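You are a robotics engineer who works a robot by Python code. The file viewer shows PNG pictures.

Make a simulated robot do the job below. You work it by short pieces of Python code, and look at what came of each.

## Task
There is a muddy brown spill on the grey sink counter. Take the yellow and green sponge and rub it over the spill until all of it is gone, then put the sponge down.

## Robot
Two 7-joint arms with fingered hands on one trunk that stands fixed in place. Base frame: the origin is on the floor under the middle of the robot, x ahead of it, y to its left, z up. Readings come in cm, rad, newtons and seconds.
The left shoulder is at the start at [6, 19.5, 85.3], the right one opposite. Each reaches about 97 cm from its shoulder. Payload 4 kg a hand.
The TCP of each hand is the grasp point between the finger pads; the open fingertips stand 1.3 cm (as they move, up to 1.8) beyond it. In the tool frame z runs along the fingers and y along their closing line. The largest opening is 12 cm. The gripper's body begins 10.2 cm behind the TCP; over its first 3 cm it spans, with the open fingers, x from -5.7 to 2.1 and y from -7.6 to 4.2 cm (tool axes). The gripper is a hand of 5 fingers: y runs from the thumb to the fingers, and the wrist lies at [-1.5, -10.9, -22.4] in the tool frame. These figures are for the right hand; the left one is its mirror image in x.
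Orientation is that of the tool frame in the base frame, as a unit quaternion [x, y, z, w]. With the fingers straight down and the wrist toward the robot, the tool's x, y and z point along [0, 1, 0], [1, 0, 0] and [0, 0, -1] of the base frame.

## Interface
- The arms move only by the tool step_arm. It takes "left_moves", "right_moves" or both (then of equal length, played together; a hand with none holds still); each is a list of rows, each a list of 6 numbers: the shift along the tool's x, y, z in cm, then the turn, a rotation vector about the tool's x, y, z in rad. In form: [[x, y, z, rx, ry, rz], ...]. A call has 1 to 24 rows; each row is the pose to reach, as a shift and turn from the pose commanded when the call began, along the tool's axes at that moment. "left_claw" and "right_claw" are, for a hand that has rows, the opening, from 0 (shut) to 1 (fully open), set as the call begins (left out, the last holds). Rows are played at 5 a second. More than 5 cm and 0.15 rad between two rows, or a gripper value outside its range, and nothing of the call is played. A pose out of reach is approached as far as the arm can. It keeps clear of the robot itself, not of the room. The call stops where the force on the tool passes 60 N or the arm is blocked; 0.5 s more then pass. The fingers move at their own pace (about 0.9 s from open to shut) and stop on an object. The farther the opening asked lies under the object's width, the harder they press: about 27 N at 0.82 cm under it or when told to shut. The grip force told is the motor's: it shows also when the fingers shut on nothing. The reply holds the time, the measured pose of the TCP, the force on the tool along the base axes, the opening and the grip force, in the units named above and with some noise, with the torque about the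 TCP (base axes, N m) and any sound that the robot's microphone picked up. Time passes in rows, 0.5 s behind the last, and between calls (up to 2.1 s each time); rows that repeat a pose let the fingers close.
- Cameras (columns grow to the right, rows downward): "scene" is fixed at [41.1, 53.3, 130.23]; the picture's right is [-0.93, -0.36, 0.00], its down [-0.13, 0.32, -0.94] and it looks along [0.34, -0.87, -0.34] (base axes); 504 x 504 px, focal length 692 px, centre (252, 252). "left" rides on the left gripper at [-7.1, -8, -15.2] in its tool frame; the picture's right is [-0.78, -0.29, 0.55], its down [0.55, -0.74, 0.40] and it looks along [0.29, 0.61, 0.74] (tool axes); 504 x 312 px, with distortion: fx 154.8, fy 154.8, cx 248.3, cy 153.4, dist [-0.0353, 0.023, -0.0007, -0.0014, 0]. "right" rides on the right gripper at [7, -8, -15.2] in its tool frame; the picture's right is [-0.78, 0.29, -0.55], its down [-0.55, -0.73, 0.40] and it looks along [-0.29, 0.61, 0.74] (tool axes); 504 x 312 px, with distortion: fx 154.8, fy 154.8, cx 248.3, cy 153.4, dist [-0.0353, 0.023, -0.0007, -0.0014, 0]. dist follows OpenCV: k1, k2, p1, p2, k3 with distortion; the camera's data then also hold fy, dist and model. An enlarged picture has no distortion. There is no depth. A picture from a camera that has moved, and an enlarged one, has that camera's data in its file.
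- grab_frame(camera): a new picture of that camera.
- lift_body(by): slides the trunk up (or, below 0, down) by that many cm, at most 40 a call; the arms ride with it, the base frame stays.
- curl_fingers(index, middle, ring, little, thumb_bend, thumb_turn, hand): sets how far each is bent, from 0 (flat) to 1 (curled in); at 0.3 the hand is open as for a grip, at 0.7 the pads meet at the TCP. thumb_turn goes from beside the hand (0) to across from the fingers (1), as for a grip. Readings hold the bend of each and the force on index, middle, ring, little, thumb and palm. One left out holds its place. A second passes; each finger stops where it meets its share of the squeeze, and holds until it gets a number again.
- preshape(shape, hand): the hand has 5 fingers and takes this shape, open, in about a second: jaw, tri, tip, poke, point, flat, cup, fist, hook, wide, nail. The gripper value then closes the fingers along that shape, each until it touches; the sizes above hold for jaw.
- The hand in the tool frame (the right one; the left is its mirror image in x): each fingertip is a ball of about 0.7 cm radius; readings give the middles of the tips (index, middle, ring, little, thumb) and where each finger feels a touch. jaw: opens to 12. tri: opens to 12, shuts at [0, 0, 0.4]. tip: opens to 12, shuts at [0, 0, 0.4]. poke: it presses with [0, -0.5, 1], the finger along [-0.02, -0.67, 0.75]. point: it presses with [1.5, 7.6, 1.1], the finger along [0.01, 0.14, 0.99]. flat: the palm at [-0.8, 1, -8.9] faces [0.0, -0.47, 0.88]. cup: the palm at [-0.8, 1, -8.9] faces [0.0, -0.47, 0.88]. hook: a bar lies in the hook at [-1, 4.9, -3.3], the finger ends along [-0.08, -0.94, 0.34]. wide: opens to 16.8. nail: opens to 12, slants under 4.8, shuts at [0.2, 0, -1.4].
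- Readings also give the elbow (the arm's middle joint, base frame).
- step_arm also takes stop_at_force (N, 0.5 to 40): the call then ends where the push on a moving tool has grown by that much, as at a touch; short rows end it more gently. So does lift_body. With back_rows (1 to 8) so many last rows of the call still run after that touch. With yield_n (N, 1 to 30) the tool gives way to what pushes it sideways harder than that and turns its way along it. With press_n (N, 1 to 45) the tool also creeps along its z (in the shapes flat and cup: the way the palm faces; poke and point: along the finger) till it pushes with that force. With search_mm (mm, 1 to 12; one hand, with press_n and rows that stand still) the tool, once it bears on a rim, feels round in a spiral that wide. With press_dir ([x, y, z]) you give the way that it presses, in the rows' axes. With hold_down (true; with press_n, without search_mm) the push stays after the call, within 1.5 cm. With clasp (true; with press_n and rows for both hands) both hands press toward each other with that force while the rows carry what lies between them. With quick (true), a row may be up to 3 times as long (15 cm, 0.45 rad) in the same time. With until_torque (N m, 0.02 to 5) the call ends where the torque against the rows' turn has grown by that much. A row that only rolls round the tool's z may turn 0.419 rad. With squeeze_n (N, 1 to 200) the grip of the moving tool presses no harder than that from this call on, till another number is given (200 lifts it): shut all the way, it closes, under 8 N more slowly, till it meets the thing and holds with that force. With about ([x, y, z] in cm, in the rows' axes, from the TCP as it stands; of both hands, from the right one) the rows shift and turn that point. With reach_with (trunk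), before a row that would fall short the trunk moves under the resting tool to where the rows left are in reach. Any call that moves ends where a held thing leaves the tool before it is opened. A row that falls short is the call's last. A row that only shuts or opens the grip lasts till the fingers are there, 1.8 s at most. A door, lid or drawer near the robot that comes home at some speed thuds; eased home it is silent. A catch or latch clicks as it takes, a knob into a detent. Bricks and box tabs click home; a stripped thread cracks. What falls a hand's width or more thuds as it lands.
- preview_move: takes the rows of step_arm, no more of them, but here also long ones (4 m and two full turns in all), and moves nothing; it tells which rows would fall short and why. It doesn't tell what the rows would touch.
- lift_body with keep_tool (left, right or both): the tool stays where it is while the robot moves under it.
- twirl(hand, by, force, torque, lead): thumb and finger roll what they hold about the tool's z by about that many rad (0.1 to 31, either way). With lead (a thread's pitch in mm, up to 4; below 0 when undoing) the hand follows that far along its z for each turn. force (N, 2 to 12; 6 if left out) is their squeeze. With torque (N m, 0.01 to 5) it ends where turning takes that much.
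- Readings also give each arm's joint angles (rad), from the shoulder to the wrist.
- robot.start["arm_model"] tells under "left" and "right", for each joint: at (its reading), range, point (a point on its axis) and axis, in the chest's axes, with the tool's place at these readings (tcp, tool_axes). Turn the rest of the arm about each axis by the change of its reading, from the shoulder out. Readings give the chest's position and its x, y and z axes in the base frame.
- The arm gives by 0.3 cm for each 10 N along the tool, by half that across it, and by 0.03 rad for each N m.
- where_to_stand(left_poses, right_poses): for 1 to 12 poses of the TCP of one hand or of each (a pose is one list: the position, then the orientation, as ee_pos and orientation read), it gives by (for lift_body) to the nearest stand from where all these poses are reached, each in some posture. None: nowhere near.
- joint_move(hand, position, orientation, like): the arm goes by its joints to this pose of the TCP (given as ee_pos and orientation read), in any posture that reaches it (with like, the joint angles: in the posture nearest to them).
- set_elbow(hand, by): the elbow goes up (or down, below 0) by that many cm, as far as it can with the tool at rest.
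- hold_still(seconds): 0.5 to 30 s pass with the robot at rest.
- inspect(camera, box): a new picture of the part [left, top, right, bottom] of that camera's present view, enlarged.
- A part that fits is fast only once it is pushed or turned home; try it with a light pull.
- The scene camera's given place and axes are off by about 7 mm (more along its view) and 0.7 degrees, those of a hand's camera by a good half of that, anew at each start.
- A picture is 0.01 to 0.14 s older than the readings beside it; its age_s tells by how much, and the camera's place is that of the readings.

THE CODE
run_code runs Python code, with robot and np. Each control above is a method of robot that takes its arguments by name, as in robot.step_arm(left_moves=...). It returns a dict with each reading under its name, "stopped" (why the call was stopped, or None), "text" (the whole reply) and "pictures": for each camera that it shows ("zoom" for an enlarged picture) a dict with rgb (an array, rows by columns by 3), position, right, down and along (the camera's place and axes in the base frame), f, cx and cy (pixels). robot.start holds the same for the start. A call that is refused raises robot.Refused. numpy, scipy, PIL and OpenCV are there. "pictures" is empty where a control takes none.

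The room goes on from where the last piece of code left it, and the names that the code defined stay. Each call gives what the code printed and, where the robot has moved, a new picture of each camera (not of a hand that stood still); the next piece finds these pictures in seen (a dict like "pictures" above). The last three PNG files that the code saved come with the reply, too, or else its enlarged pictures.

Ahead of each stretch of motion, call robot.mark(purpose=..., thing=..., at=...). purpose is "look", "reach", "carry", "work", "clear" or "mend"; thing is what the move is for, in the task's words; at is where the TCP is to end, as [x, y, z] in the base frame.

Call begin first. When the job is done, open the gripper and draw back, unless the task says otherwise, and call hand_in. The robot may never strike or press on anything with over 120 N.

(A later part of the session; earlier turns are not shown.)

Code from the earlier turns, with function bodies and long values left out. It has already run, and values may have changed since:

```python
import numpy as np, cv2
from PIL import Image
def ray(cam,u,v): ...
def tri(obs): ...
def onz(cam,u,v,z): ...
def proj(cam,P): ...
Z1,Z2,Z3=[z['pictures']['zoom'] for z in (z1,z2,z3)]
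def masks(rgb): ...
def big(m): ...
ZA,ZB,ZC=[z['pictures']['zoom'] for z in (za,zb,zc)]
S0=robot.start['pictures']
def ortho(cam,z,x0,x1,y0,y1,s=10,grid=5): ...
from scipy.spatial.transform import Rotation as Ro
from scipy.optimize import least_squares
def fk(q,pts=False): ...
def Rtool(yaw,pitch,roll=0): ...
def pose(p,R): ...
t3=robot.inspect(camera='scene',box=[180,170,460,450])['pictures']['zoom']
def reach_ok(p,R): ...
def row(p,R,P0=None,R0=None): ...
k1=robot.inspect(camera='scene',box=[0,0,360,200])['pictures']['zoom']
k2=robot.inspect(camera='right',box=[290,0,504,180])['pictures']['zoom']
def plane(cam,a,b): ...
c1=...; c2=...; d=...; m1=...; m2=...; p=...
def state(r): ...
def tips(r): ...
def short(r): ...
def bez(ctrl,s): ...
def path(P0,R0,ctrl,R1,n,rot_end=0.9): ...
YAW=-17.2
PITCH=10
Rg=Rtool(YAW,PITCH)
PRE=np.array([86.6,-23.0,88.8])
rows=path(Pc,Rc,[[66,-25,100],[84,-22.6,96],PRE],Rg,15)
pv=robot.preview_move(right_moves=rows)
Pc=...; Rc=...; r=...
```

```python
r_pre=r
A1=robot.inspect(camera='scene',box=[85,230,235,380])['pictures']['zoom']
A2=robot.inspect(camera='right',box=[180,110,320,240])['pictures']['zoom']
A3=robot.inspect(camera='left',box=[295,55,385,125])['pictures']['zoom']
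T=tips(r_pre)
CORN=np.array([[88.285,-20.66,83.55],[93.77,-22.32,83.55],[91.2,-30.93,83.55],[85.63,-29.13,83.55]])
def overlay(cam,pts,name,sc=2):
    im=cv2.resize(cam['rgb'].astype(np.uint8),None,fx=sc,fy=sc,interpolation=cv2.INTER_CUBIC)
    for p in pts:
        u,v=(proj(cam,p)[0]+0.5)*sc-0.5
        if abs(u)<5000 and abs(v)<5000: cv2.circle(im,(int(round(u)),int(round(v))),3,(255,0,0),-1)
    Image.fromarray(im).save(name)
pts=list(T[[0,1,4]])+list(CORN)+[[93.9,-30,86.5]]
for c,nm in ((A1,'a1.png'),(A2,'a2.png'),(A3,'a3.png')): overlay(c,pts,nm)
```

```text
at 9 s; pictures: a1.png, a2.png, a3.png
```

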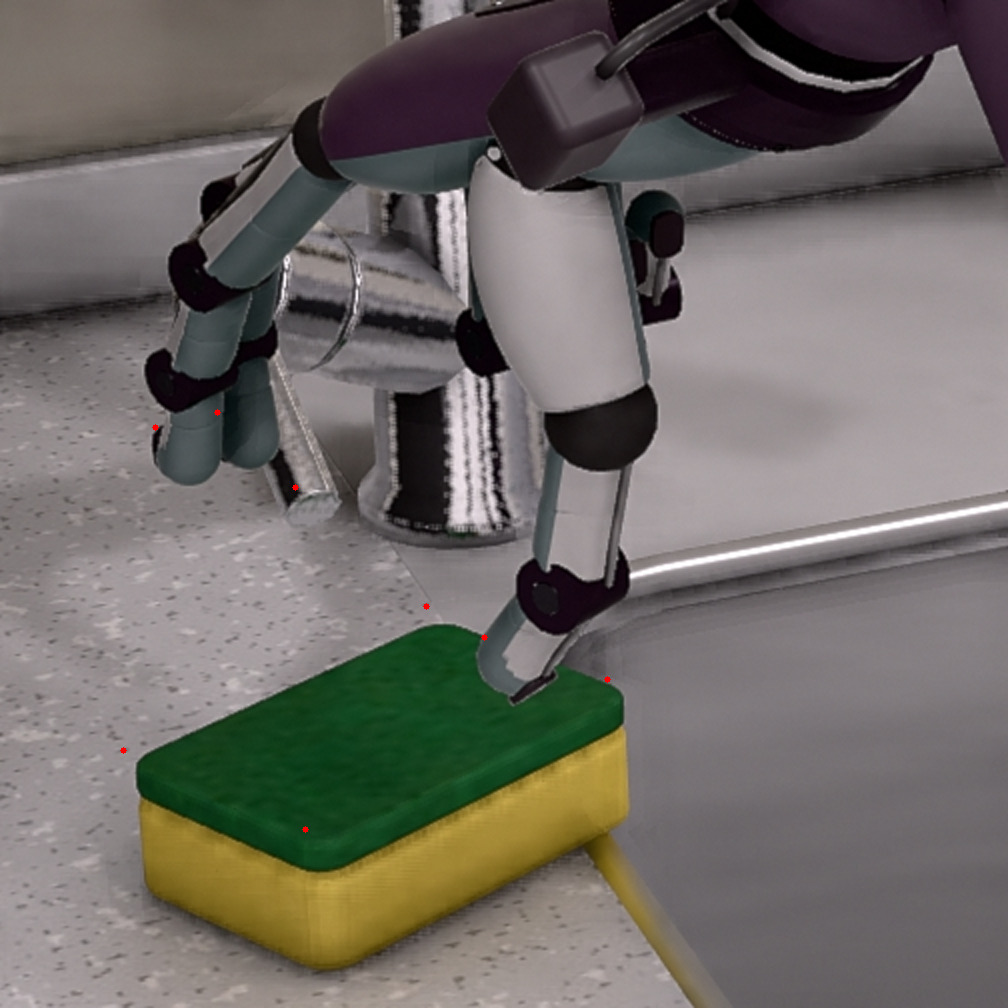

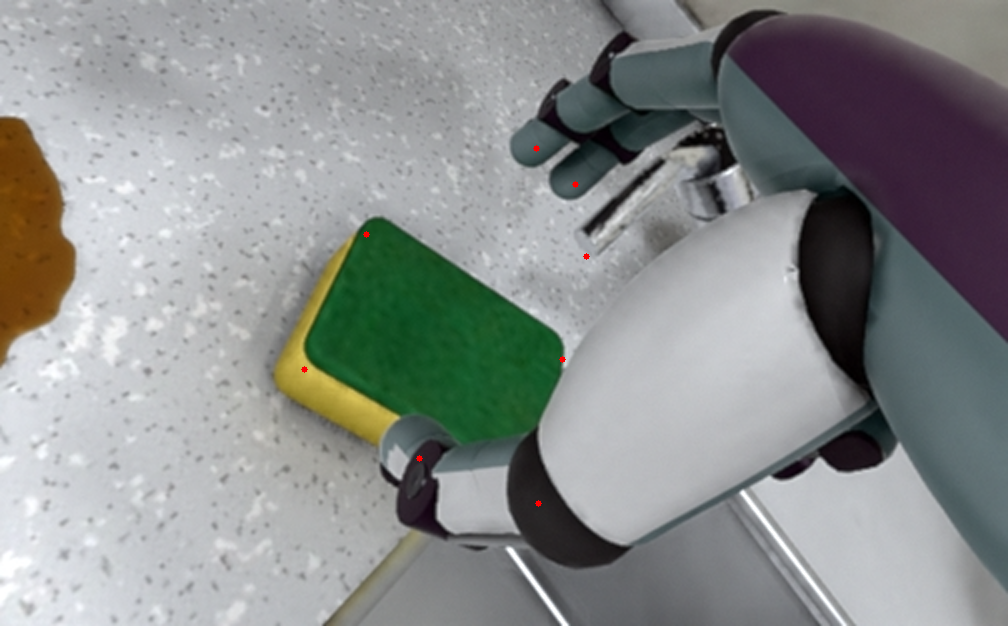

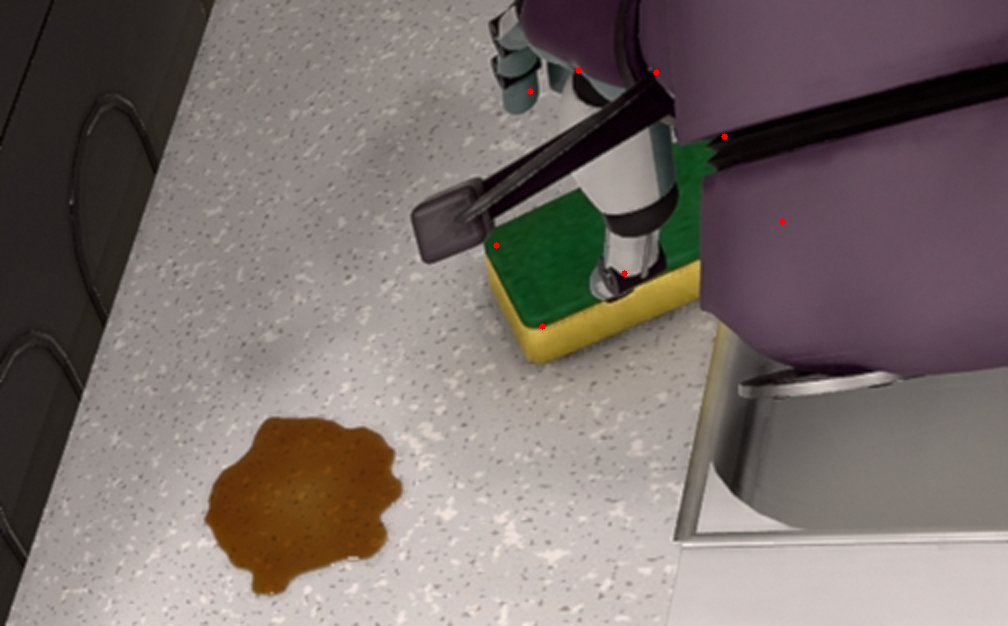

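```python
B1=robot.inspect(camera='scene',box=[20,350,170,500])['pictures']['zoom']
B2=robot.inspect(camera='right',box=[20,90,230,260])['pictures']['zoom']
B3=robot.inspect(camera='left',box=[280,70,370,145])['pictures']['zoom']
B4=robot.inspect(camera='scene',box=[390,60,490,160])['pictures']['zoom']
def hp(im,s=14):
    g=cv2.cvtColor(im,cv2.COLOR_RGB2GRAY).astype(np.float32)
    return cv2.GaussianBlur(g,(0,0),2.0)-cv2.GaussianBlur(g,(0,0),s)
S=12;BOX=(74,106,-30,4)
views={'S':Z1,'R0':Z2,'L0':Z3,'R1':B2,'L1':A3}
OR={k:ortho(c,80.4,*BOX,S,0) for k,c in views.items()}
Image.fromarray(np.hstack([ortho(c,80.4,*BOX,S,5) for k,c in views.items()])).save('o3.png')
H={k:hp(v) for k,v in OR.items()}
feat=[]
for x in np.arange(80,102,2.5):
    for y in np.arange(-22,0,2.5):
        r0=int((BOX[1]-x)*S);c0=int((BOX[3]-y)*S);h=22;m=22
        if r0-h-m<0 or c0-h-m<0: continue
        tp=H['L0'][r0-h:r0+h+1,c0-h:c0+h+1]
        if OR['L0'][r0-h:r0+h+1,c0-h:c0+h+1].sum(2).min()<10: continue
        col=OR['L0'][r0-h:r0+h+1,c0-h:c0+h+1]
        if masks(col)[1].any() or masks(col)[2].sum()>30: continue
        ob={'L0':proj(views['L0'],[BOX[1]-r0/S,BOX[3]-c0/S,80.4])[0]}
        for k in views:
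            if k=='L0': continue
            w=H[k][r0-h-m:r0+h+m+1,c0-h-m:c0+h+m+1]
            if w.shape!=(2*(h+m)+1,)*2: continue
            cc=cv2.matchTemplate(w,tp,cv2.TM_CCOEFF_NORMED);i,j=np.unravel_index(cc.argmax(),cc.shape)
            if cc.max()<0.6 or i in (0,2*m) or j in (0,2*m): continue
            di=0.5*(cc[i-1,j]-cc[i+1,j])/(cc[i-1,j]-2*cc[i,j]+cc[i+1,j]);dj=0.5*(cc[i,j-1]-cc[i,j+1])/(cc[i,j-1]-2*cc[i,j]+cc[i,j+1])
            ob[k]=proj(views[k],[BOX[1]-(r0+i+di-m)/S,BOX[3]-(c0+j+dj-m)/S,80.4])[0]
        if len(ob)>=3: feat.append(((x,y),ob))
print(len(feat),{k:sum(k in o for _,o in feat) for k in views})
overlay(B4,list(np.array(r_pre['left_ee_pos'])+np.array(r_pre['left_fingertips'])@Ro.from_quat(r_pre['left_orientation']).as_matrix().T),'b4.png',1)
```

```text
69 {'S': 55, 'R0': 66, 'L0': 69, 'R1': 52, 'L1': 56}
at 9 s; pictures: b4.png
```

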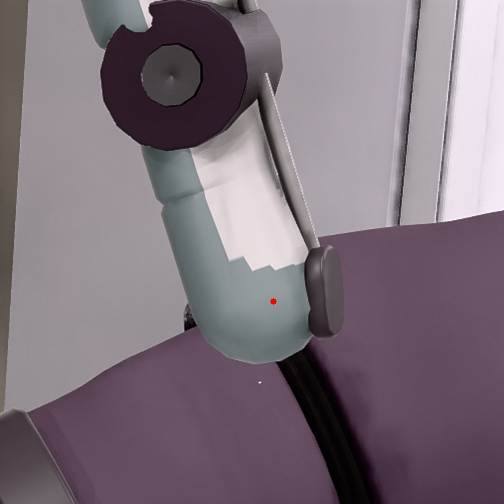

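```python
def adj(cam,e):
    B=np.array([cam['right'],cam['down'],cam['along']],float).T
    U,_,Vt=np.linalg.svd(B);B=U@Vt
    B2_=B@Ro.from_rotvec(e[3:6]).as_matrix()
    c=dict(cam);c['position']=np.array(cam['position'])+B@e[:3]
    c['right'],c['down'],c['along']=B2_.T;return c
def pj(cam,P):
    P=np.atleast_2d(P)-cam['position'];z=P@cam['along']
    return np.c_[cam['cx']+cam['f']*(P@cam['right'])/z,cam['cy']+cam['f']*(P@cam['down'])/z]
VK=['S','R0','R1','L0','L1']
def errs(x):
    E={'S':x[0:6],'R0':x[6:12]+x[18:24],'R1':x[6:12]+x[24:30],'L0':x[12:18]+x[30:36],'L1':x[12:18]+x[36:42]};return E
def ltips(r): return np.array(r['left_ee_pos'])+np.array(r['left_fingertips'])@Ro.from_quat(r['left_orientation']).as_matrix().T
T=tips(r_pre)
known=[('S',A1,T[0],(94.3,227),4),('S',A1,T[1],(124.5,219.5),4),('S',A1,T[4],(254,333),5),
 ('R1',A2,T[0],(266.5,72),2),('R1',A2,T[1],(285.5,88.5),2),('R1',A2,T[4],(207,224),3),
 ('L1',A3,T[0],(259,47.5),2.5),('L1',A3,T[4],(305,140),3),
 ('S',B4,ltips(r_pre)[4],(258,300),10),('S',t3,ltips(robot.start)[4],(429,368),5)]
free=[[('S',ZA,(192,288)),('R0',ZB,(176,98)),('L0',ZC,(161,220)),('R1',A2,(153,177)),('L1',A3,(267,160))],
      [('S',ZA,(53,217)),('R0',ZB,(233,72)),('L0',ZC,(126,167)),('R1',A2,(186,108))],
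      [('S',ZA,(278,115)),('R0',ZB,(330,189)),('L0',ZC,(310,62)),('R1',A2,(281,168))],
      [('S',ZA,(416,168)),('R0',ZB,(281,220)),('L0',ZC,(355,112))],
      [('S',ZA,(183,28)),('R0',ZB,(360,124)),('L0',ZC,(250,8)),('R1',A2,(293,120))],
      [('S',k1,(484,126)),('R0',k2,(381,250))],[('S',k1,(453,181)),('R0',k2,(288,256))],[('S',k1,(44,214)),('R0',k2,(135,12))]]
F0=np.array([tri([(c,*uv) for _,c,uv in f])[0] for f in free])
nf=len(feat)
X0=np.array([onz(views['L0'],*o['L0'],80.4)[:2] for _,o in feat])
sig=np.r_[[.45,.45,.8,.008,.008,.008],[.25,.25,.3,.005,.005,.005]*2,[.06,.06,.06,.0015,.0015,.0015]*4]
idx={k:[i for i,(_,o) in enumerate(feat) if k in o] for k in VK}
ob={k:np.array([feat[i][1][k] for i in idx[k]]) for k in VK}
def res(x):
    E=errs(x);z=x[42];XY=x[43:43+2*nf].reshape(-1,2);F=x[43+2*nf:].reshape(-1,3)
    P=np.c_[XY,np.full(nf,z)];out=[x[:42]/sig]
    for k in VK: out.append(((pj(adj(views[k],E[k]),P[idx[k]])-ob[k])/1.0).ravel())
    for k,c,p,uv,s in known: out.append((pj(adj(c,E[k]),p)[0]-uv)/s)
    for f,p in zip(free,F):
        for k,c,uv in f: out.append((pj(adj(c,E[k]),p)[0]-uv)/3)
    return np.concatenate(out)
x0=np.r_[np.zeros(42),80.4,X0.ravel(),F0.ravel()]
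sol=least_squares(res,x0,loss='soft_l1',x_scale='jac',max_nfev=60)
x=sol.x;EE=errs(x);J=sol.jac;cov=np.linalg.inv(J.T@J)
print('cost',sol.cost,'z',x[42],'+-',np.sqrt(cov[42,42]));print(x[:18].reshape(3,6).round(4))
print(x[18:42].reshape(4,6).round(4))
FF=x[43+2*nf:].reshape(-1,3);print(FF.round(2))
for k,c,p,uv,s in known: print(k,(pj(adj(c,EE[k]),p)[0]-uv).round(1))
ZT=x[42]
top=FF[:4,2].mean()
ims=[ortho(adj(c,EE[k]),top,80,100,-36,-16,24,2) for k,c in (('S',ZA),('R0',ZB),('L0',ZC),('R1',A2))]
Image.fromarray(np.vstack([np.hstack(ims[:2]),np.hstack(ims[2:])])).save('o2.png')
ims=[ortho(adj(views[k],EE[k]),ZT,80,100,-20,0,20,2) for k in ('S','R1','L0')]
Image.fromarray(np.hstack(ims)).save('o4.png')
```

```text
cost 276.9768680808913 z 80.1897026837273 +- 0.14140804912693083
[[ 0.0999  0.5095 -0.8226  0.0097 -0.0061  0.0043]
 [ 0.1543  0.0256 -0.3338 -0.0069 -0.001  -0.0015]
 [ 0.0291 -0.2399 -0.2104 -0.002   0.0023  0.001 ]]
[[-0.0021  0.0017 -0.0036 -0.0003 -0.0001 -0.0007]
 [ 0.0098 -0.0002 -0.0054 -0.0001  0.0001  0.0005]
 [-0.0053 -0.0251  0.008   0.0007 -0.0006  0.0004]
 [ 0.007   0.0136 -0.0153 -0.0009  0.0008 -0.0003]]
[[ 88.89 -21.03  83.12]
 [ 94.54 -22.74  83.42]
 [ 92.06 -31.56  83.22]
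 [ 86.29 -29.68  83.3 ]
 [ 94.69 -30.53  86.23]
 [ 69.36 -60.3  116.8 ]
 [ 73.17 -61.   109.79]
 [107.71 -27.19 109.89]]
S [-0.2 -2.2]
S [ 0.2 -2. ]
S [ 3.1 -5.6]
R1 [-1.1 -0.7]
R1 [-0.9  0.4]
R1 [-0.2 -1.2]
L1 [ 1.1 -0.2]
L1 [ 1.6 -1.6]
S [4.7 0.3]
S [-0.3  3.6]
at 9 s; pictures: o2.png, o4.png
```

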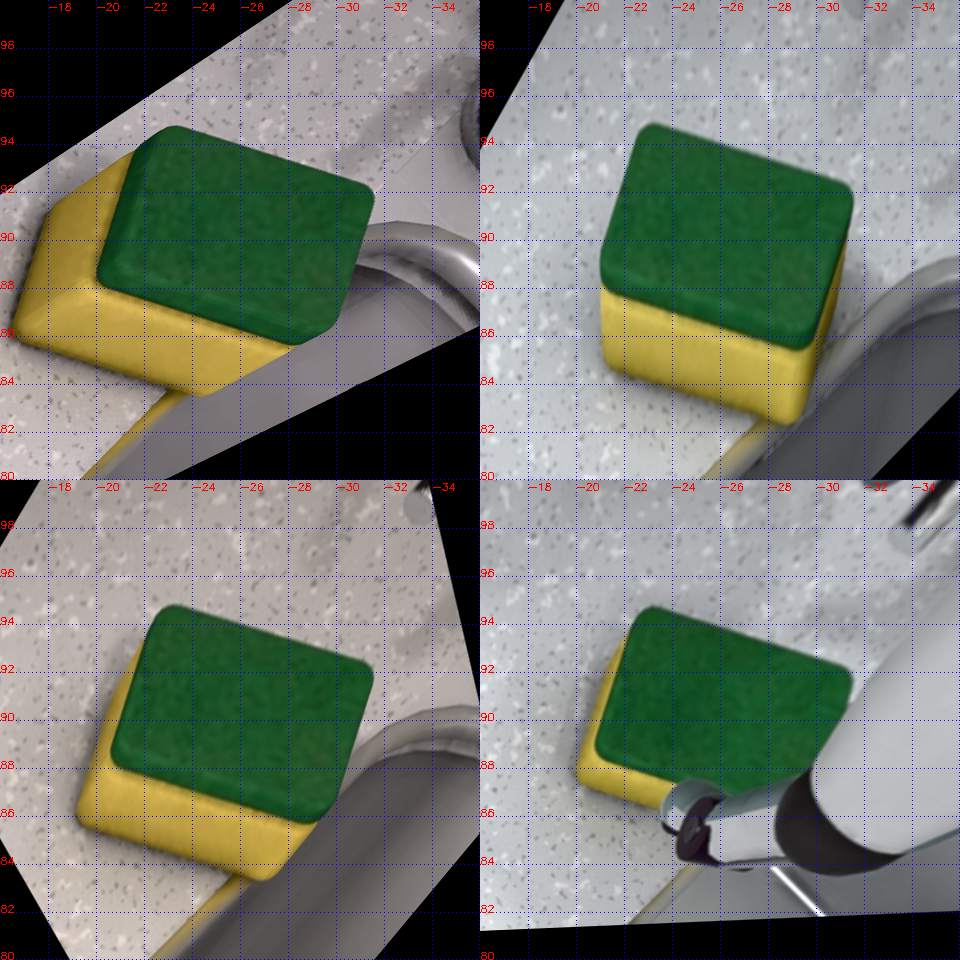

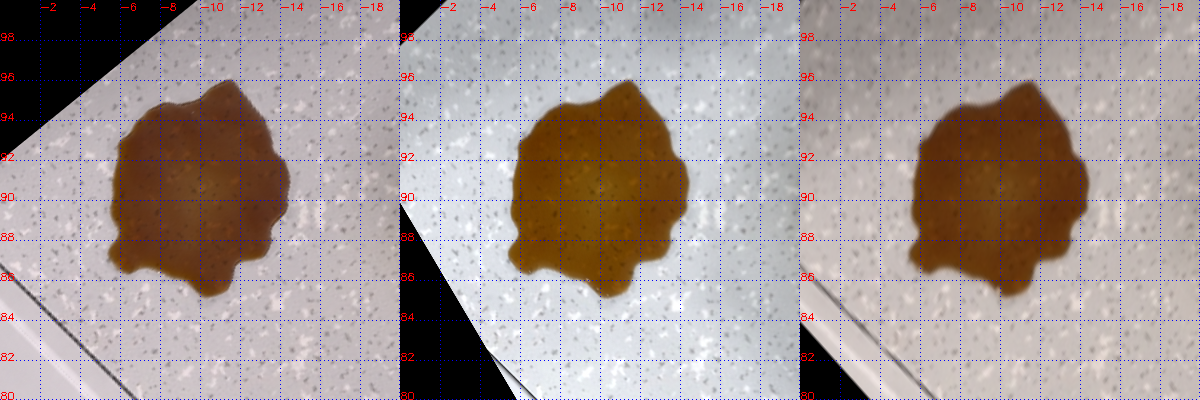

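```python
def sil(cam):
    b,g,yv=masks(cam['rgb']);m=(g|yv).astype(np.uint8)
    m=cv2.morphologyEx(m,cv2.MORPH_CLOSE,np.ones((5,5),np.uint8))
    m=cv2.morphologyEx(m,cv2.MORPH_OPEN,cv2.getStructuringElement(cv2.MORPH_ELLIPSE,(27,27)))
    return big(m>0)[0]
ang=np.linspace(0,2*np.pi,72,endpoint=False);D=np.c_[np.cos(ang),np.sin(ang)]
def boxpts(p):
    cx,cy,yaw,W,L,Hh,rc,re=p;out=[]
    a=np.linspace(0,np.pi/2,7)
    for sx in (-1,1):
        for sy in (-1,1):
            for sz in (-1,1):
                for b in a:
                    rr=rc-re+re*np.cos(b);z=Hh/2+sz*(Hh/2-re+re*np.sin(b))
                    out.append(np.c_[sx*(W/2-rc+rr*np.cos(a)),sy*(L/2-rc+rr*np.sin(a)),np.full(7,z)])
    P=np.vstack(out)@Ro.from_euler('z',yaw,degrees=True).as_matrix().T
    return P+[cx,cy,ZT]
cams=[adj(ZA,EE['S']),adj(ZB,EE['R0']),adj(ZC,EE['L0'])]
sup=[(np.argwhere(sil(c))[:,::-1]@D.T).max(0)+0.5 for c in cams]
f=lambda p:np.concatenate([(pj(c,boxpts(p))@D.T).max(0)-s for c,s in zip(cams,sup)])
s2=least_squares(f,[90.5,-26.3,-17.2,6.3,9.4,3.2,0.7,0.3],loss='soft_l1');print(s2.x.round(2),np.abs(s2.fun).mean())
SP=s2.x
```

```text
[ 90.48 -26.25 -17.71   6.6    9.47   3.16   0.92   0.2 ] 0.6783595972106639
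at 9 s; pictures: none, as the robot has not moved
```

```python
YAW=-17.6;PITCH=11
Rg=Rtool(YAW,PITCH)
G=np.r_[SP[:2],0]-Rg@np.array([-1.0,2.65,0.45]);G[2]=81.92
print(G)
bias=np.array([0.1,0.05,-0.1])   # measured pose read slightly short and high of the commanded one
rows=path(Pc,Rc,[G+bias+[0,0,4.5],G+bias+[0,0,3],G+bias],Rg,8,rot_end=0.5)
pv=robot.preview_move(right_moves=rows);print(pv['text'])
robot.mark(purpose='reach',thing='yellow and green sponge',at=G.round(1).tolist())
r=robot.step_arm(right_moves=rows,stop_at_force=4,squeeze_n=20)
Pc,Rc=G+bias,Rg.copy()
print(r['text'])
short(r)
A1=robot.inspect(camera='scene',box=[85,270,205,390])['pictures']['zoom']
A2=robot.inspect(camera='right',box=[190,100,330,230])['pictures']['zoom']
```

```text
[ 88.22478576 -24.48291513  81.92      ]
every row is in reach
right fingertips at the last pose, as now bent (base frame): [[95.7, -26.0, 83.4], [95.3, -27.8, 83.1], [85.0, -25.9, 89.2], [84.5, -27.1, 89.6], [86.3, -23.1, 81.2]]
t: 13.3
left_ee_pos: [52.04, 12.38, 123.87]
left_orientation: [0.708, 0.707, -0.001, -0.001]
left_force: [0.3, -0.3, 0.4]
left_moment: [0.04, -0.01, -0.03]
left_grip_width: 11.96
left_finger_force: 0.0
left_shape: jaw
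left_bend: [0.3, 0.3, 0.3, 0.3, 0.3, 0.97]
left_finger forces: [0.0, 0.0, 0.0, 0.1, 0.0, 0.0]
left_fingertips: [[-0.55, 6.64, 0.45], [1.1, 6.79, 0.48], [2.75, 6.78, -0.02], [4.36, 6.89, -1.8], [0.04, -6.69, 0.18]]
left_joint angles: [-0.503, 0.012, 0.152, 1.662, -0.688, 1.175, 0.714]
left_elbow: [9.37, 29.36, 136.09]
right_ee_pos: [88.38, -24.42, 82.09]
right_orientation: [0.803, 0.588, 0.058, 0.079]
right_force: [-0.3, -0.1, -0.9]
right_moment: [0.0, -0.02, 0.02]
right_grip_width: 8.41
right_finger_force: 0.2
right_shape: fingers
right_bend: [0.25, 0.25, 1.0, 1.0, 0.6, 0.97]
right_finger forces: [0.1, 0.0, 0.1, 0.0, 0.0, 0.0]
right_fingertips: [[0.7, 7.68, 0.15], [-1.14, 7.78, 0.49], [-2.39, -1.31, -7.5], [-3.7, -1.29, -7.87], [0.73, -2.25, 0.3]]
right_joint angles: [0.162, 1.1, 0.26, 1.127, -1.733, 0.56, 1.442]
right_elbow: [38.73, -28.23, 113.04]
right joints allow a turn about the tool's z of: [0.698, -0.349]
trunk travel left (down, up): [-44.5, 14.5]
chest position: [0.18, -0.02, 102.32]
chest axes: [[1.0, 0.0, -0.0022], [0.0, 1.0, 0.0001], [0.0022, -0.0001, 1.0]]
t 13.3 stopped None
  right_ee_pos [88.38, -24.42, 82.09]
  right_orientation [0.803, 0.588, 0.058, 0.079]
  right_force [-0.3, -0.1, -0.9]
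  right_moment [0.0, -0.02, 0.02]
  right_grip_width 8.41
  right_finger_force 0.2
  right_bend [0.25, 0.25, 1.0, 1.0, 0.6, 0.97]
  right_finger forces [0.1, 0.0, 0.1, 0.0, 0.0, 0.0]
  right_fingertips [[0.7, 7.68, 0.15], [-1.14, 7.78, 0.49], [-2.39, -1.31, -7.5], [-3.7, -1.29, -7.87], [0.73, -2.25, 0.3]]
  right_joint angles [0.162, 1.1, 0.26, 1.127, -1.733, 0.56, 1.442]
  chest position [0.18, -0.02, 102.32]
  tips base [[95.8, -26.04, 83.44], [95.4, -27.84, 83.13], [85.04, -25.87, 89.19], [84.59, -27.1, 89.56], [86.55, -23.08, 81.36]]
at 13 s; pictures: scene, right, 161_zoom.png, 162_zoom.png
```

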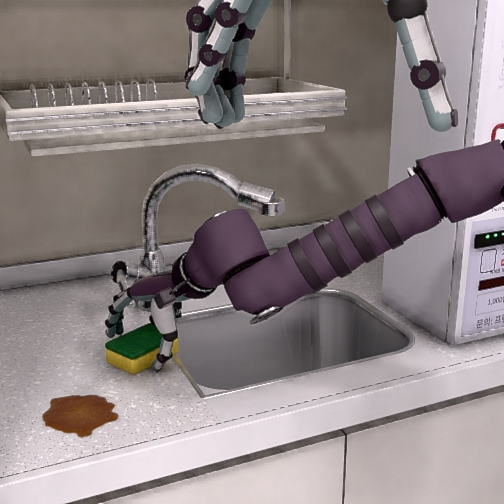

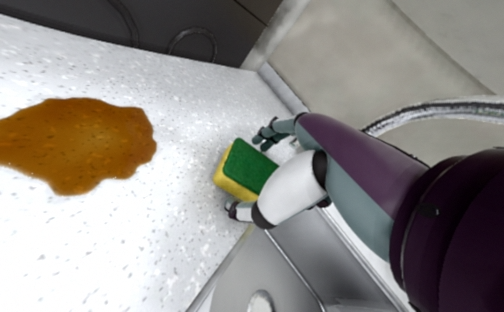

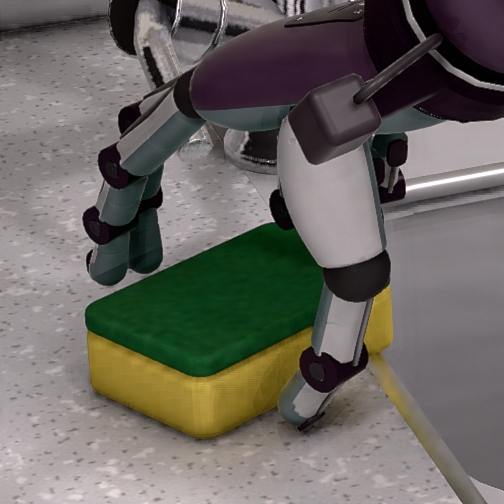

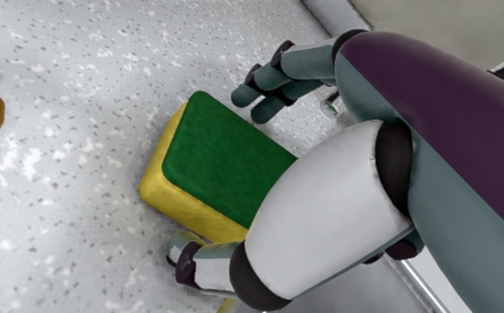

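```python
T=tips(r)
def draw(cam,name,T,boxp=None,sc=2):
    im=cv2.resize(cam['rgb'].astype(np.uint8),None,fx=sc,fy=sc,interpolation=cv2.INTER_CUBIC)
    for p in T:
        uv=(pj(cam,p)[0]+.5)*sc-.5;rad=0.7*cam['f']*sc/((p-cam['position'])@cam['along'])
        cv2.circle(im,tuple(int(round(a)) for a in uv),int(rad),(255,0,0),1)
        uv=(pj(cam,np.r_[p[:2],ZT])[0]+.5)*sc-.5
        cv2.circle(im,tuple(int(round(a)) for a in uv),2,(0,0,255),-1)
    if boxp is not None:
        h=cv2.convexHull(((pj(cam,boxp)+.5)*sc-.5).astype(np.int32));cv2.polylines(im,[h],True,(255,0,255),1)
    Image.fromarray(im).save(name)
draw(adj(A1,EE['S']),'a1.png',T[[0,1,4]],boxpts(SP))
draw(adj(A2,x[6:12]),'a2.png',T[[0,1,4]],boxpts(SP))
```

```text
at 13 s; pictures: a1.png, a2.png
```

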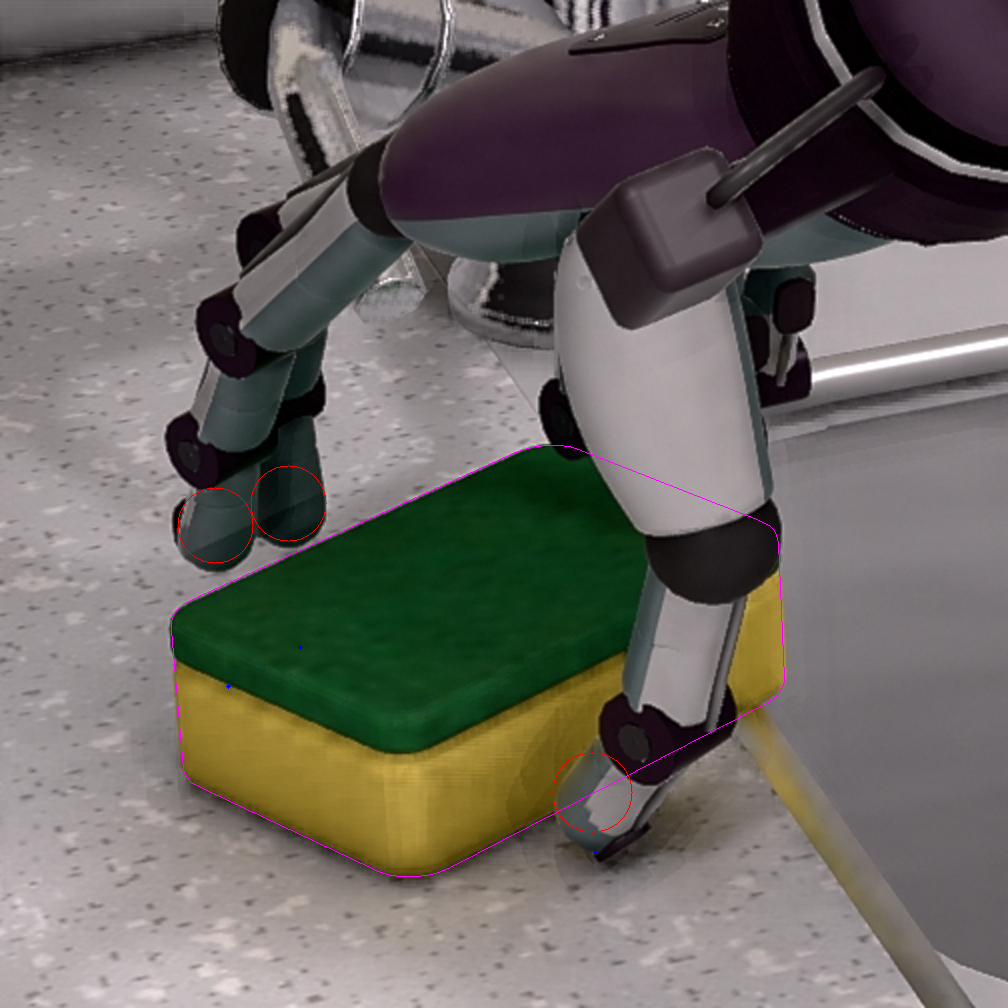

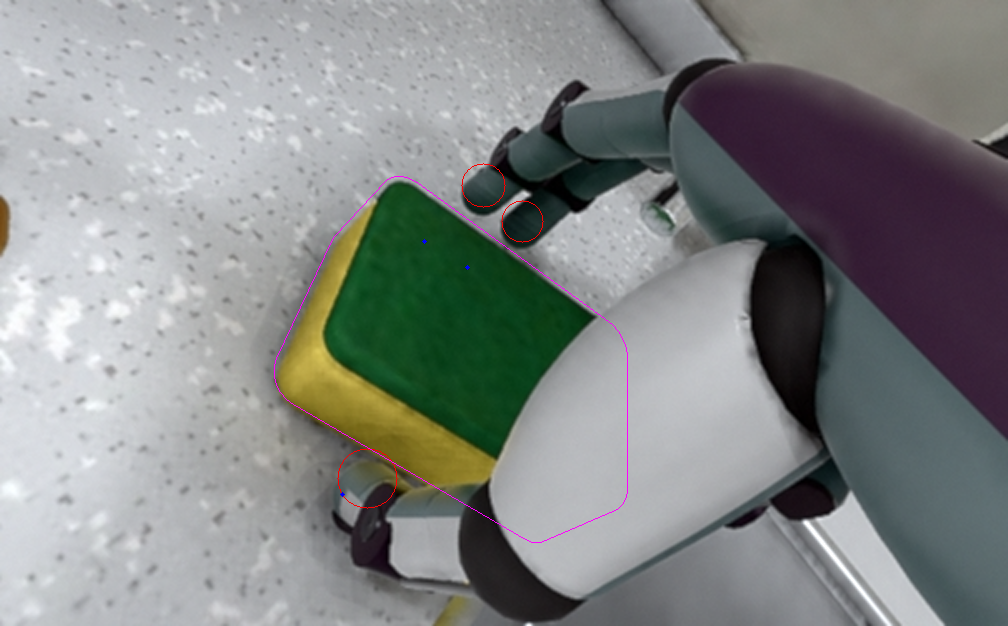

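```python
r=robot.curl_fingers(hand='right',index=0.39,middle=0.39,thumb_bend=0.73,thumb_turn=1.0)
print('\n'.join(l for l in r['text'].split('\n') if not l.startswith('left')))
print(tips(r).round(2))
A1=robot.inspect(camera='scene',box=[85,270,205,390])['pictures']['zoom']
A2=robot.inspect(camera='right',box=[190,100,330,230])['pictures']['zoom']
T=tips(r)
draw(adj(A1,EE['S']),'a1.png',T[[0,1,4]],boxpts(SP))
draw(adj(A2,x[6:12]),'a2.png',T[[0,1,4]],boxpts(SP))
```

```text
t: 14.6
right_ee_pos: [88.4, -24.46, 82.08]
right_orientation: [0.803, 0.588, 0.058, 0.079]
right_force: [0.5, -0.4, 0.4]
right_mean force: [0.22, -0.04, -0.09]
right_moment: [0.01, -0.03, 0.03]
right_grip_width: 4.89
right_finger_force: 0.0
right_shape: fingers
right_bend: [0.37, 0.37, 1.0, 1.0, 0.5, 1.0]
right_finger forces: [0.1, 0.0, 0.0, 0.1, 0.0, 0.0]
right_fingertips: [[0.66, 5.76, 0.43], [-1.13, 5.7, 0.52], [-2.39, -1.31, -7.5], [-3.7, -1.29, -7.87], [0.08, -0.74, 0.38]]
right_joint angles: [0.162, 1.1, 0.262, 1.126, -1.731, 0.56, 1.44]
right_elbow: [38.66, -27.85, 112.9]
trunk travel left (down, up): [-44.5, 14.5]
chest position: [0.18, -0.02, 102.32]
chest axes: [[1.0, 0.0, -0.0023], [0.0, 1.0, 0.0001], [0.0023, -0.0001, 1.0]]
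[[ 94.06 -25.56  82.78]
 [ 93.49 -27.26  82.68]
 [ 85.06 -25.91  89.18]
 [ 84.61 -27.14  89.55]
 [ 87.8  -24.19  81.56]]
at 15 s; pictures: scene, right, a1.png, a2.png
```

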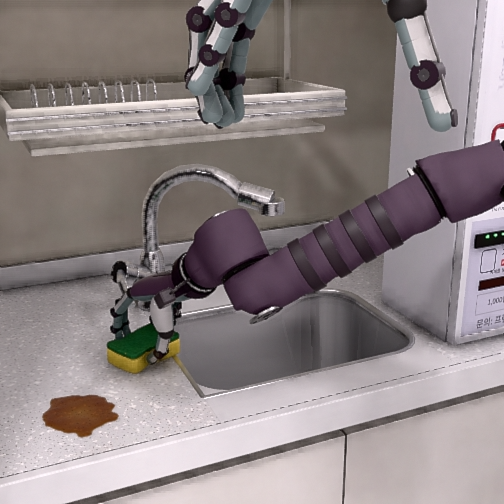

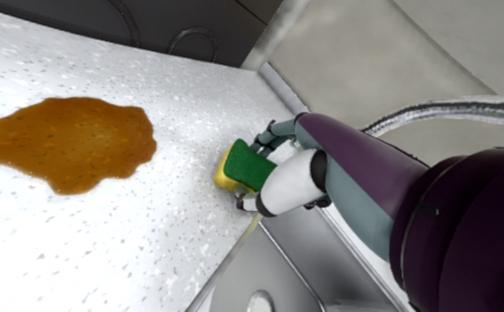

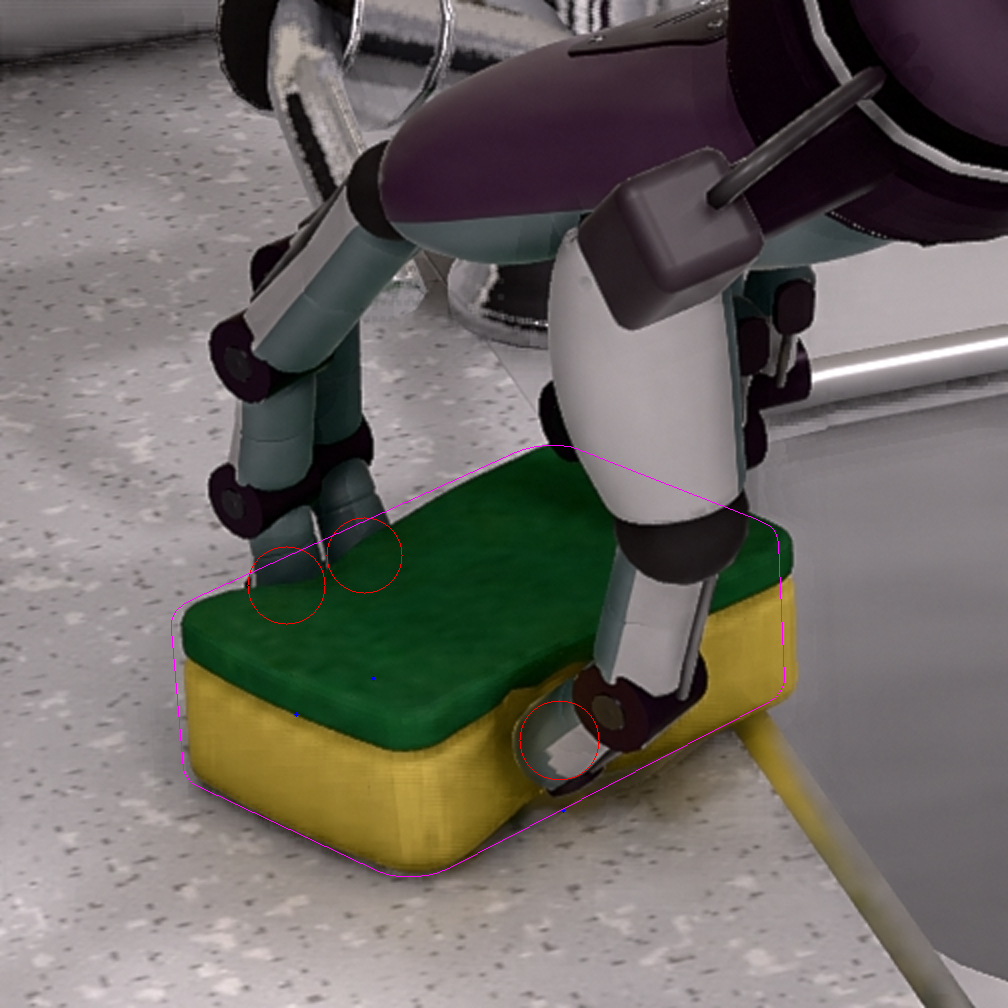

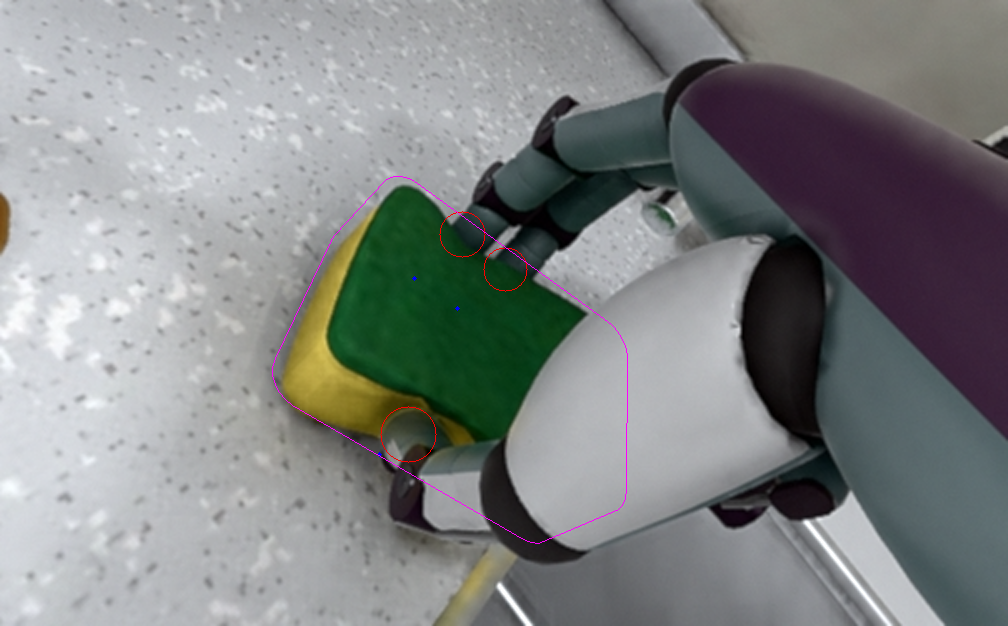

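```python
def rt(r): print('\n'.join(l for l in r['text'].split('\n') if not l.startswith(('left','chest','trunk'))))
r=robot.curl_fingers(hand='right',index=0.47,middle=0.47,thumb_bend=0.85)
rt(r)
print(tips(r).round(2))
A1=robot.inspect(camera='scene',box=[85,270,205,390])['pictures']['zoom']
A2=robot.inspect(camera='right',box=[190,100,330,230])['pictures']['zoom']
T=tips(r)
draw(adj(A1,EE['S']),'a1.png',T[[0,1,4]],boxpts(SP))
draw(adj(A2,x[6:12]),'a2.png',T[[0,1,4]],boxpts(SP))
```

```text
t: 15.9
right_ee_pos: [88.39, -24.46, 82.08]
right_orientation: [0.803, 0.588, 0.058, 0.079]
right_force: [-0.4, -0.1, 0.8]
right_mean force: [-0.23, -0.11, 0.19]
right_moment: [-0.02, -0.03, 0.0]
right_grip_width: 2.5
right_finger_force: 0.1
right_shape: fingers
right_bend: [0.42, 0.43, 1.0, 1.0, 0.79, 1.0]
right_finger forces: [0.1, 0.0, 0.1, 0.0, 0.1, 0.1]
right_fingertips: [[0.62, 4.77, 0.53], [-1.08, 4.8, 0.46], [-2.39, -1.31, -7.5], [-3.7, -1.29, -7.87], [0.49, 0.89, -0.38]]
right_joint angles: [0.162, 1.1, 0.262, 1.126, -1.731, 0.56, 1.44]
right_elbow: [38.66, -27.85, 112.9]
[[ 93.14 -25.31  82.49]
 [ 92.64 -26.94  82.56]
 [ 85.05 -25.91  89.18]
 [ 84.6  -27.14  89.55]
 [ 89.3  -24.23  82.63]]
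at 16 s; pictures: scene, right, a1.png, a2.png
```

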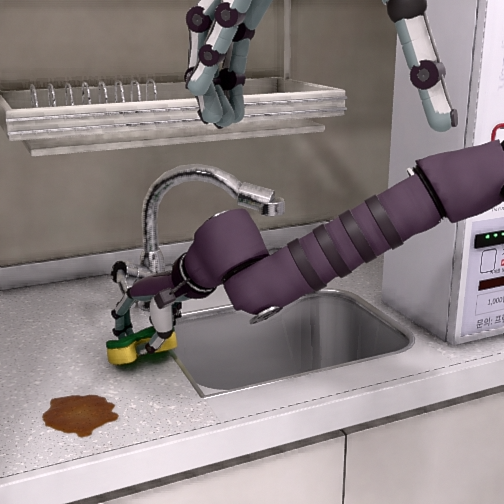

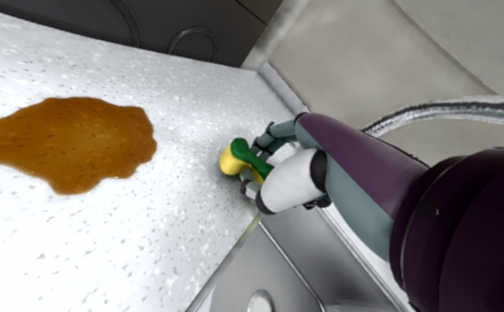

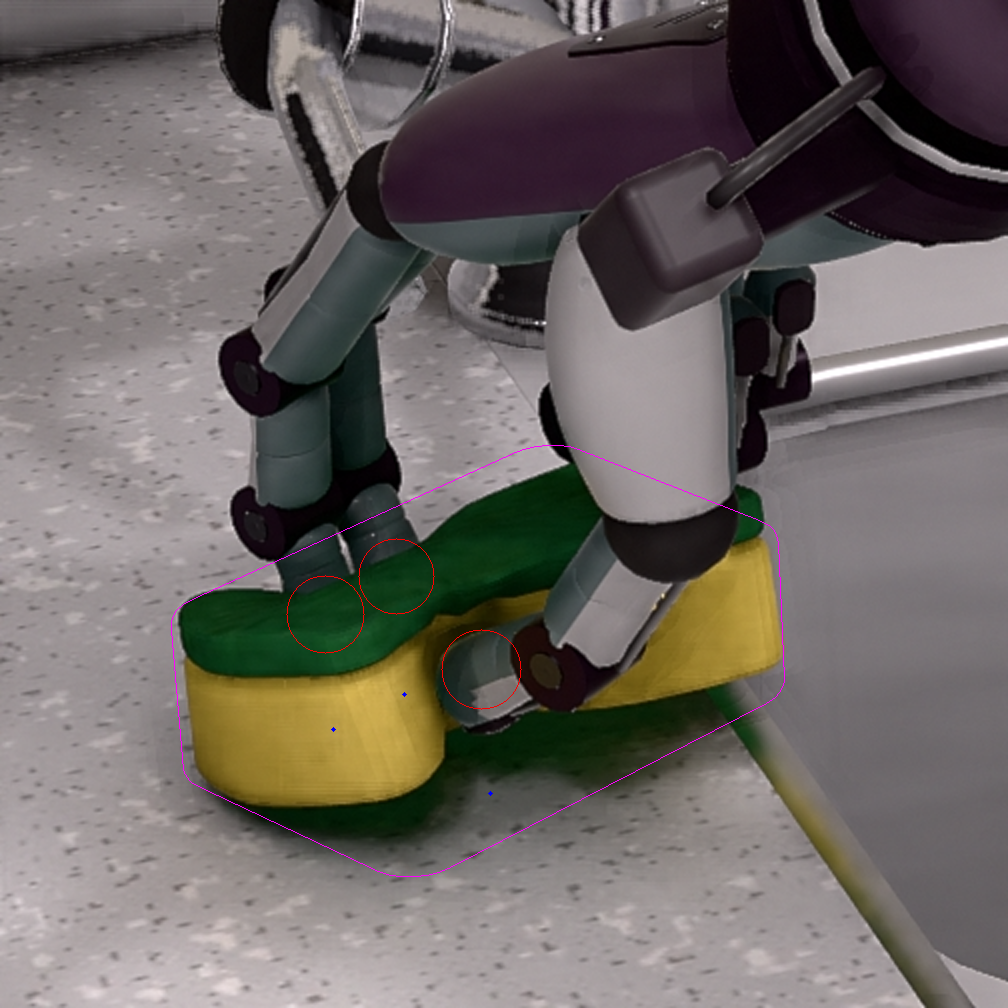

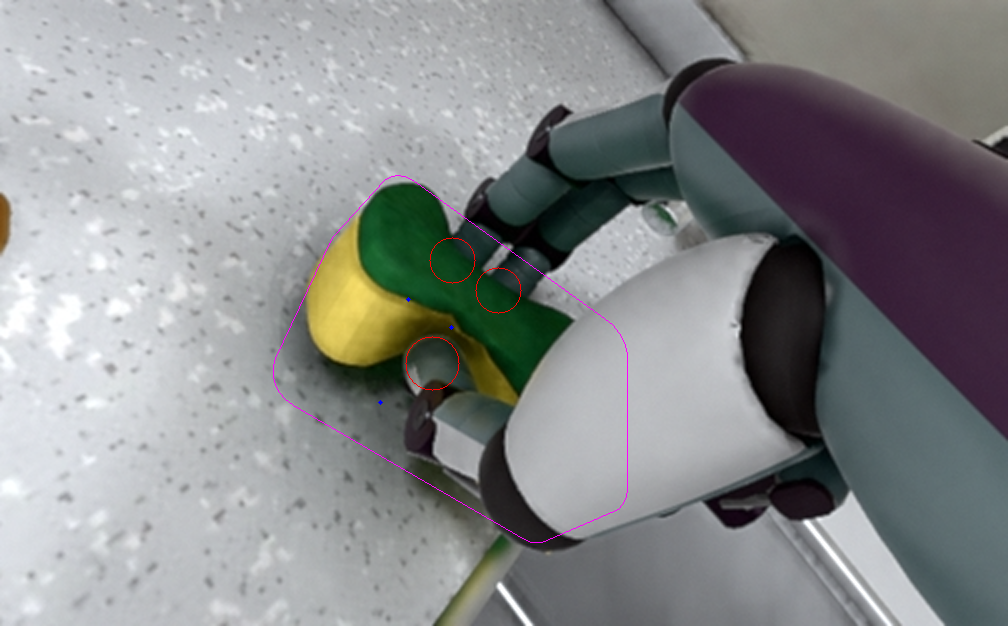

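```python
Rw=Rtool(0,10)
W0=np.array([86.8,-9.3,83.4])
rows=path(Pc,Rc,[Pc+[-0.3,0.5,4.0],W0+[0,-3,3.0],W0],Rw,11)
pv=robot.preview_move(right_moves=rows);print(pv['text'])
for p in ([91.5,-9,81.3],[92,-7,81.3],[92.5,-9,81.3],[82,-12,81.3]):
    print(p,robot.preview_move(right_moves=[rows[-1],row(p,Rw)])['text'].split('\n')[0])
robot.mark(purpose='carry',thing='yellow and green sponge',at=W0.tolist())
r=robot.step_arm(right_moves=rows);Pc,Rc=W0.copy(),Rw.copy()
rt(r);print(tips(r).round(2))
A1=robot.inspect(camera='scene',box=[20,310,180,470])['pictures']['zoom']
A2=robot.inspect(camera='right',box=[150,90,330,260])['pictures']['zoom']
A3=robot.inspect(camera='left',box=[285,65,375,135])['pictures']['zoom']
```

```text
every row is in reach
right fingertips at the last pose, as now bent (base frame): [[91.6, -8.7, 84.0], [91.6, -10.4, 84.0], [84.1, -11.7, 90.8], [84.1, -13.0, 91.2], [88.0, -8.7, 84.6]]
[91.5, -9, 81.3] every row is in reach
[92, -7, 81.3] every row is in reach
[92.5, -9, 81.3] every row is in reach
[82, -12, 81.3] every row is in reach
t: 18.9
right_ee_pos: [86.76, -9.28, 83.59]
right_orientation: [0.706, 0.703, 0.062, 0.064]
right_force: [-0.1, -0.2, -1.0]
right_moment: [-0.02, -0.01, 0.03]
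right_grip_width: 2.28
right_finger_force: 0.0
right_shape: fingers
right_bend: [0.42, 0.42, 1.0, 1.0, 0.81, 1.0]
right_finger forces: [0.1, 0.0, 0.0, 0.0, 0.0, 0.1]
right_fingertips: [[0.61, 5.05, 0.49], [-1.08, 4.8, 0.46], [-2.39, -1.31, -7.5], [-3.7, -1.29, -7.87], [0.64, 1.35, -0.71]]
right_joint angles: [0.044, 1.105, 0.337, 1.192, -1.703, 0.517, 1.283]
right_elbow: [39.23, -23.89, 113.71]
right joints allow a turn about the tool's z of: [0.873, -0.349]
[[ 91.82  -8.69  84.  ]
 [ 91.56 -10.38  83.99]
 [ 84.13 -11.64  90.74]
 [ 84.08 -12.95  91.12]
 [ 87.97  -8.64  84.53]]
at 19 s; pictures: scene, right, 178_zoom.png, 179_zoom.png, 180_zoom.png
```

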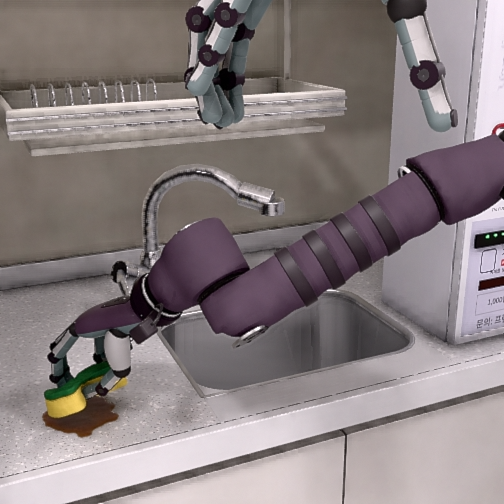

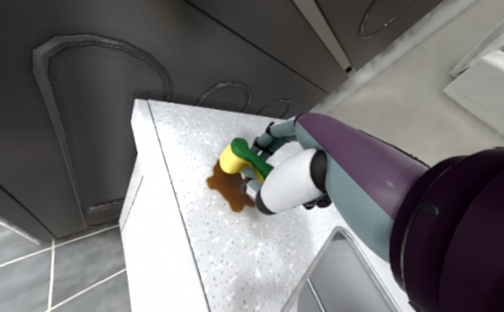

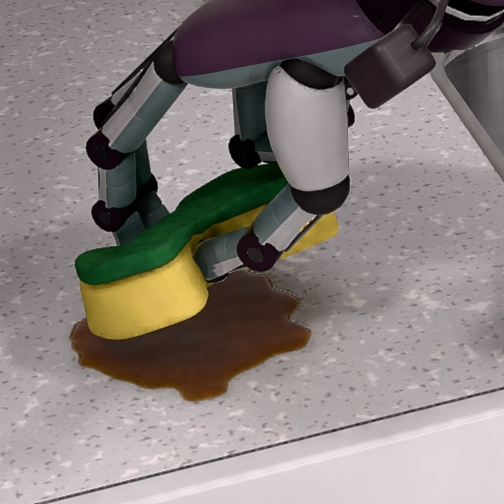

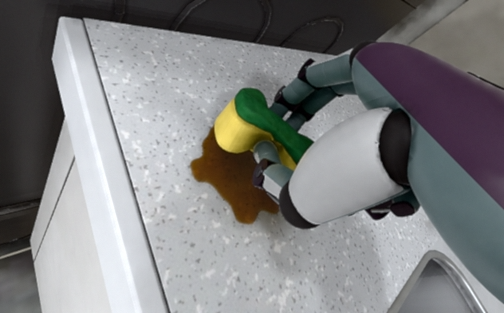

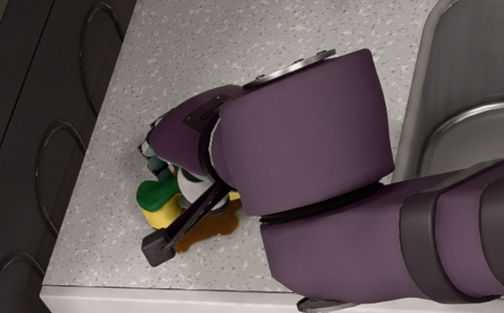

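```python
W1=np.array([86.8,-9.3,81.1])
rows=[row(Pc+(W1-Pc)*a,Rw) for a in (0.25,0.5,0.7,0.85,1,1)]
robot.mark(purpose='work',thing='sponge on the muddy brown spill',at=W1.tolist())
r=robot.step_arm(right_moves=rows,stop_at_force=6)
Pc=W1.copy() if r['stopped'] is None else state(r)[0]
rt(r);print(r['stopped'],tips(r).round(2))
A1=robot.inspect(camera='scene',box=[20,330,160,470])['pictures']['zoom']
A2=robot.inspect(camera='right',box=[170,110,310,240])['pictures']['zoom']
```

```text
t: 20.4
right_ee_pos: [86.84, -9.23, 81.52]
right_orientation: [0.706, 0.703, 0.065, 0.066]
right_force: [-0.4, 0.5, 3.9]
right_moment: [0.01, -0.15, 0.01]
right_grip_width: 2.29
right_finger_force: 0.0
right_shape: fingers
right_bend: [0.41, 0.42, 1.0, 1.0, 0.81, 1.0]
right_finger forces: [0.0, 0.1, 0.0, 0.0, 0.0, 0.0]
right_fingertips: [[0.61, 5.05, 0.49], [-1.08, 4.8, 0.46], [-2.39, -1.31, -7.5], [-3.7, -1.29, -7.87], [0.62, 1.44, -0.76]]
right_joint angles: [0.049, 1.134, 0.309, 1.194, -1.773, 0.487, 1.36]
right_elbow: [39.49, -23.96, 113.17]
right joints allow a turn about the tool's z of: [0.873, -0.175]
None [[ 91.9   -8.64  81.97]
 [ 91.64 -10.33  81.95]
 [ 84.16 -11.6   88.65]
 [ 84.11 -12.91  89.02]
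 [ 88.12  -8.61  82.53]]
at 20 s; pictures: scene, right, 183_zoom.png, 184_zoom.png
```

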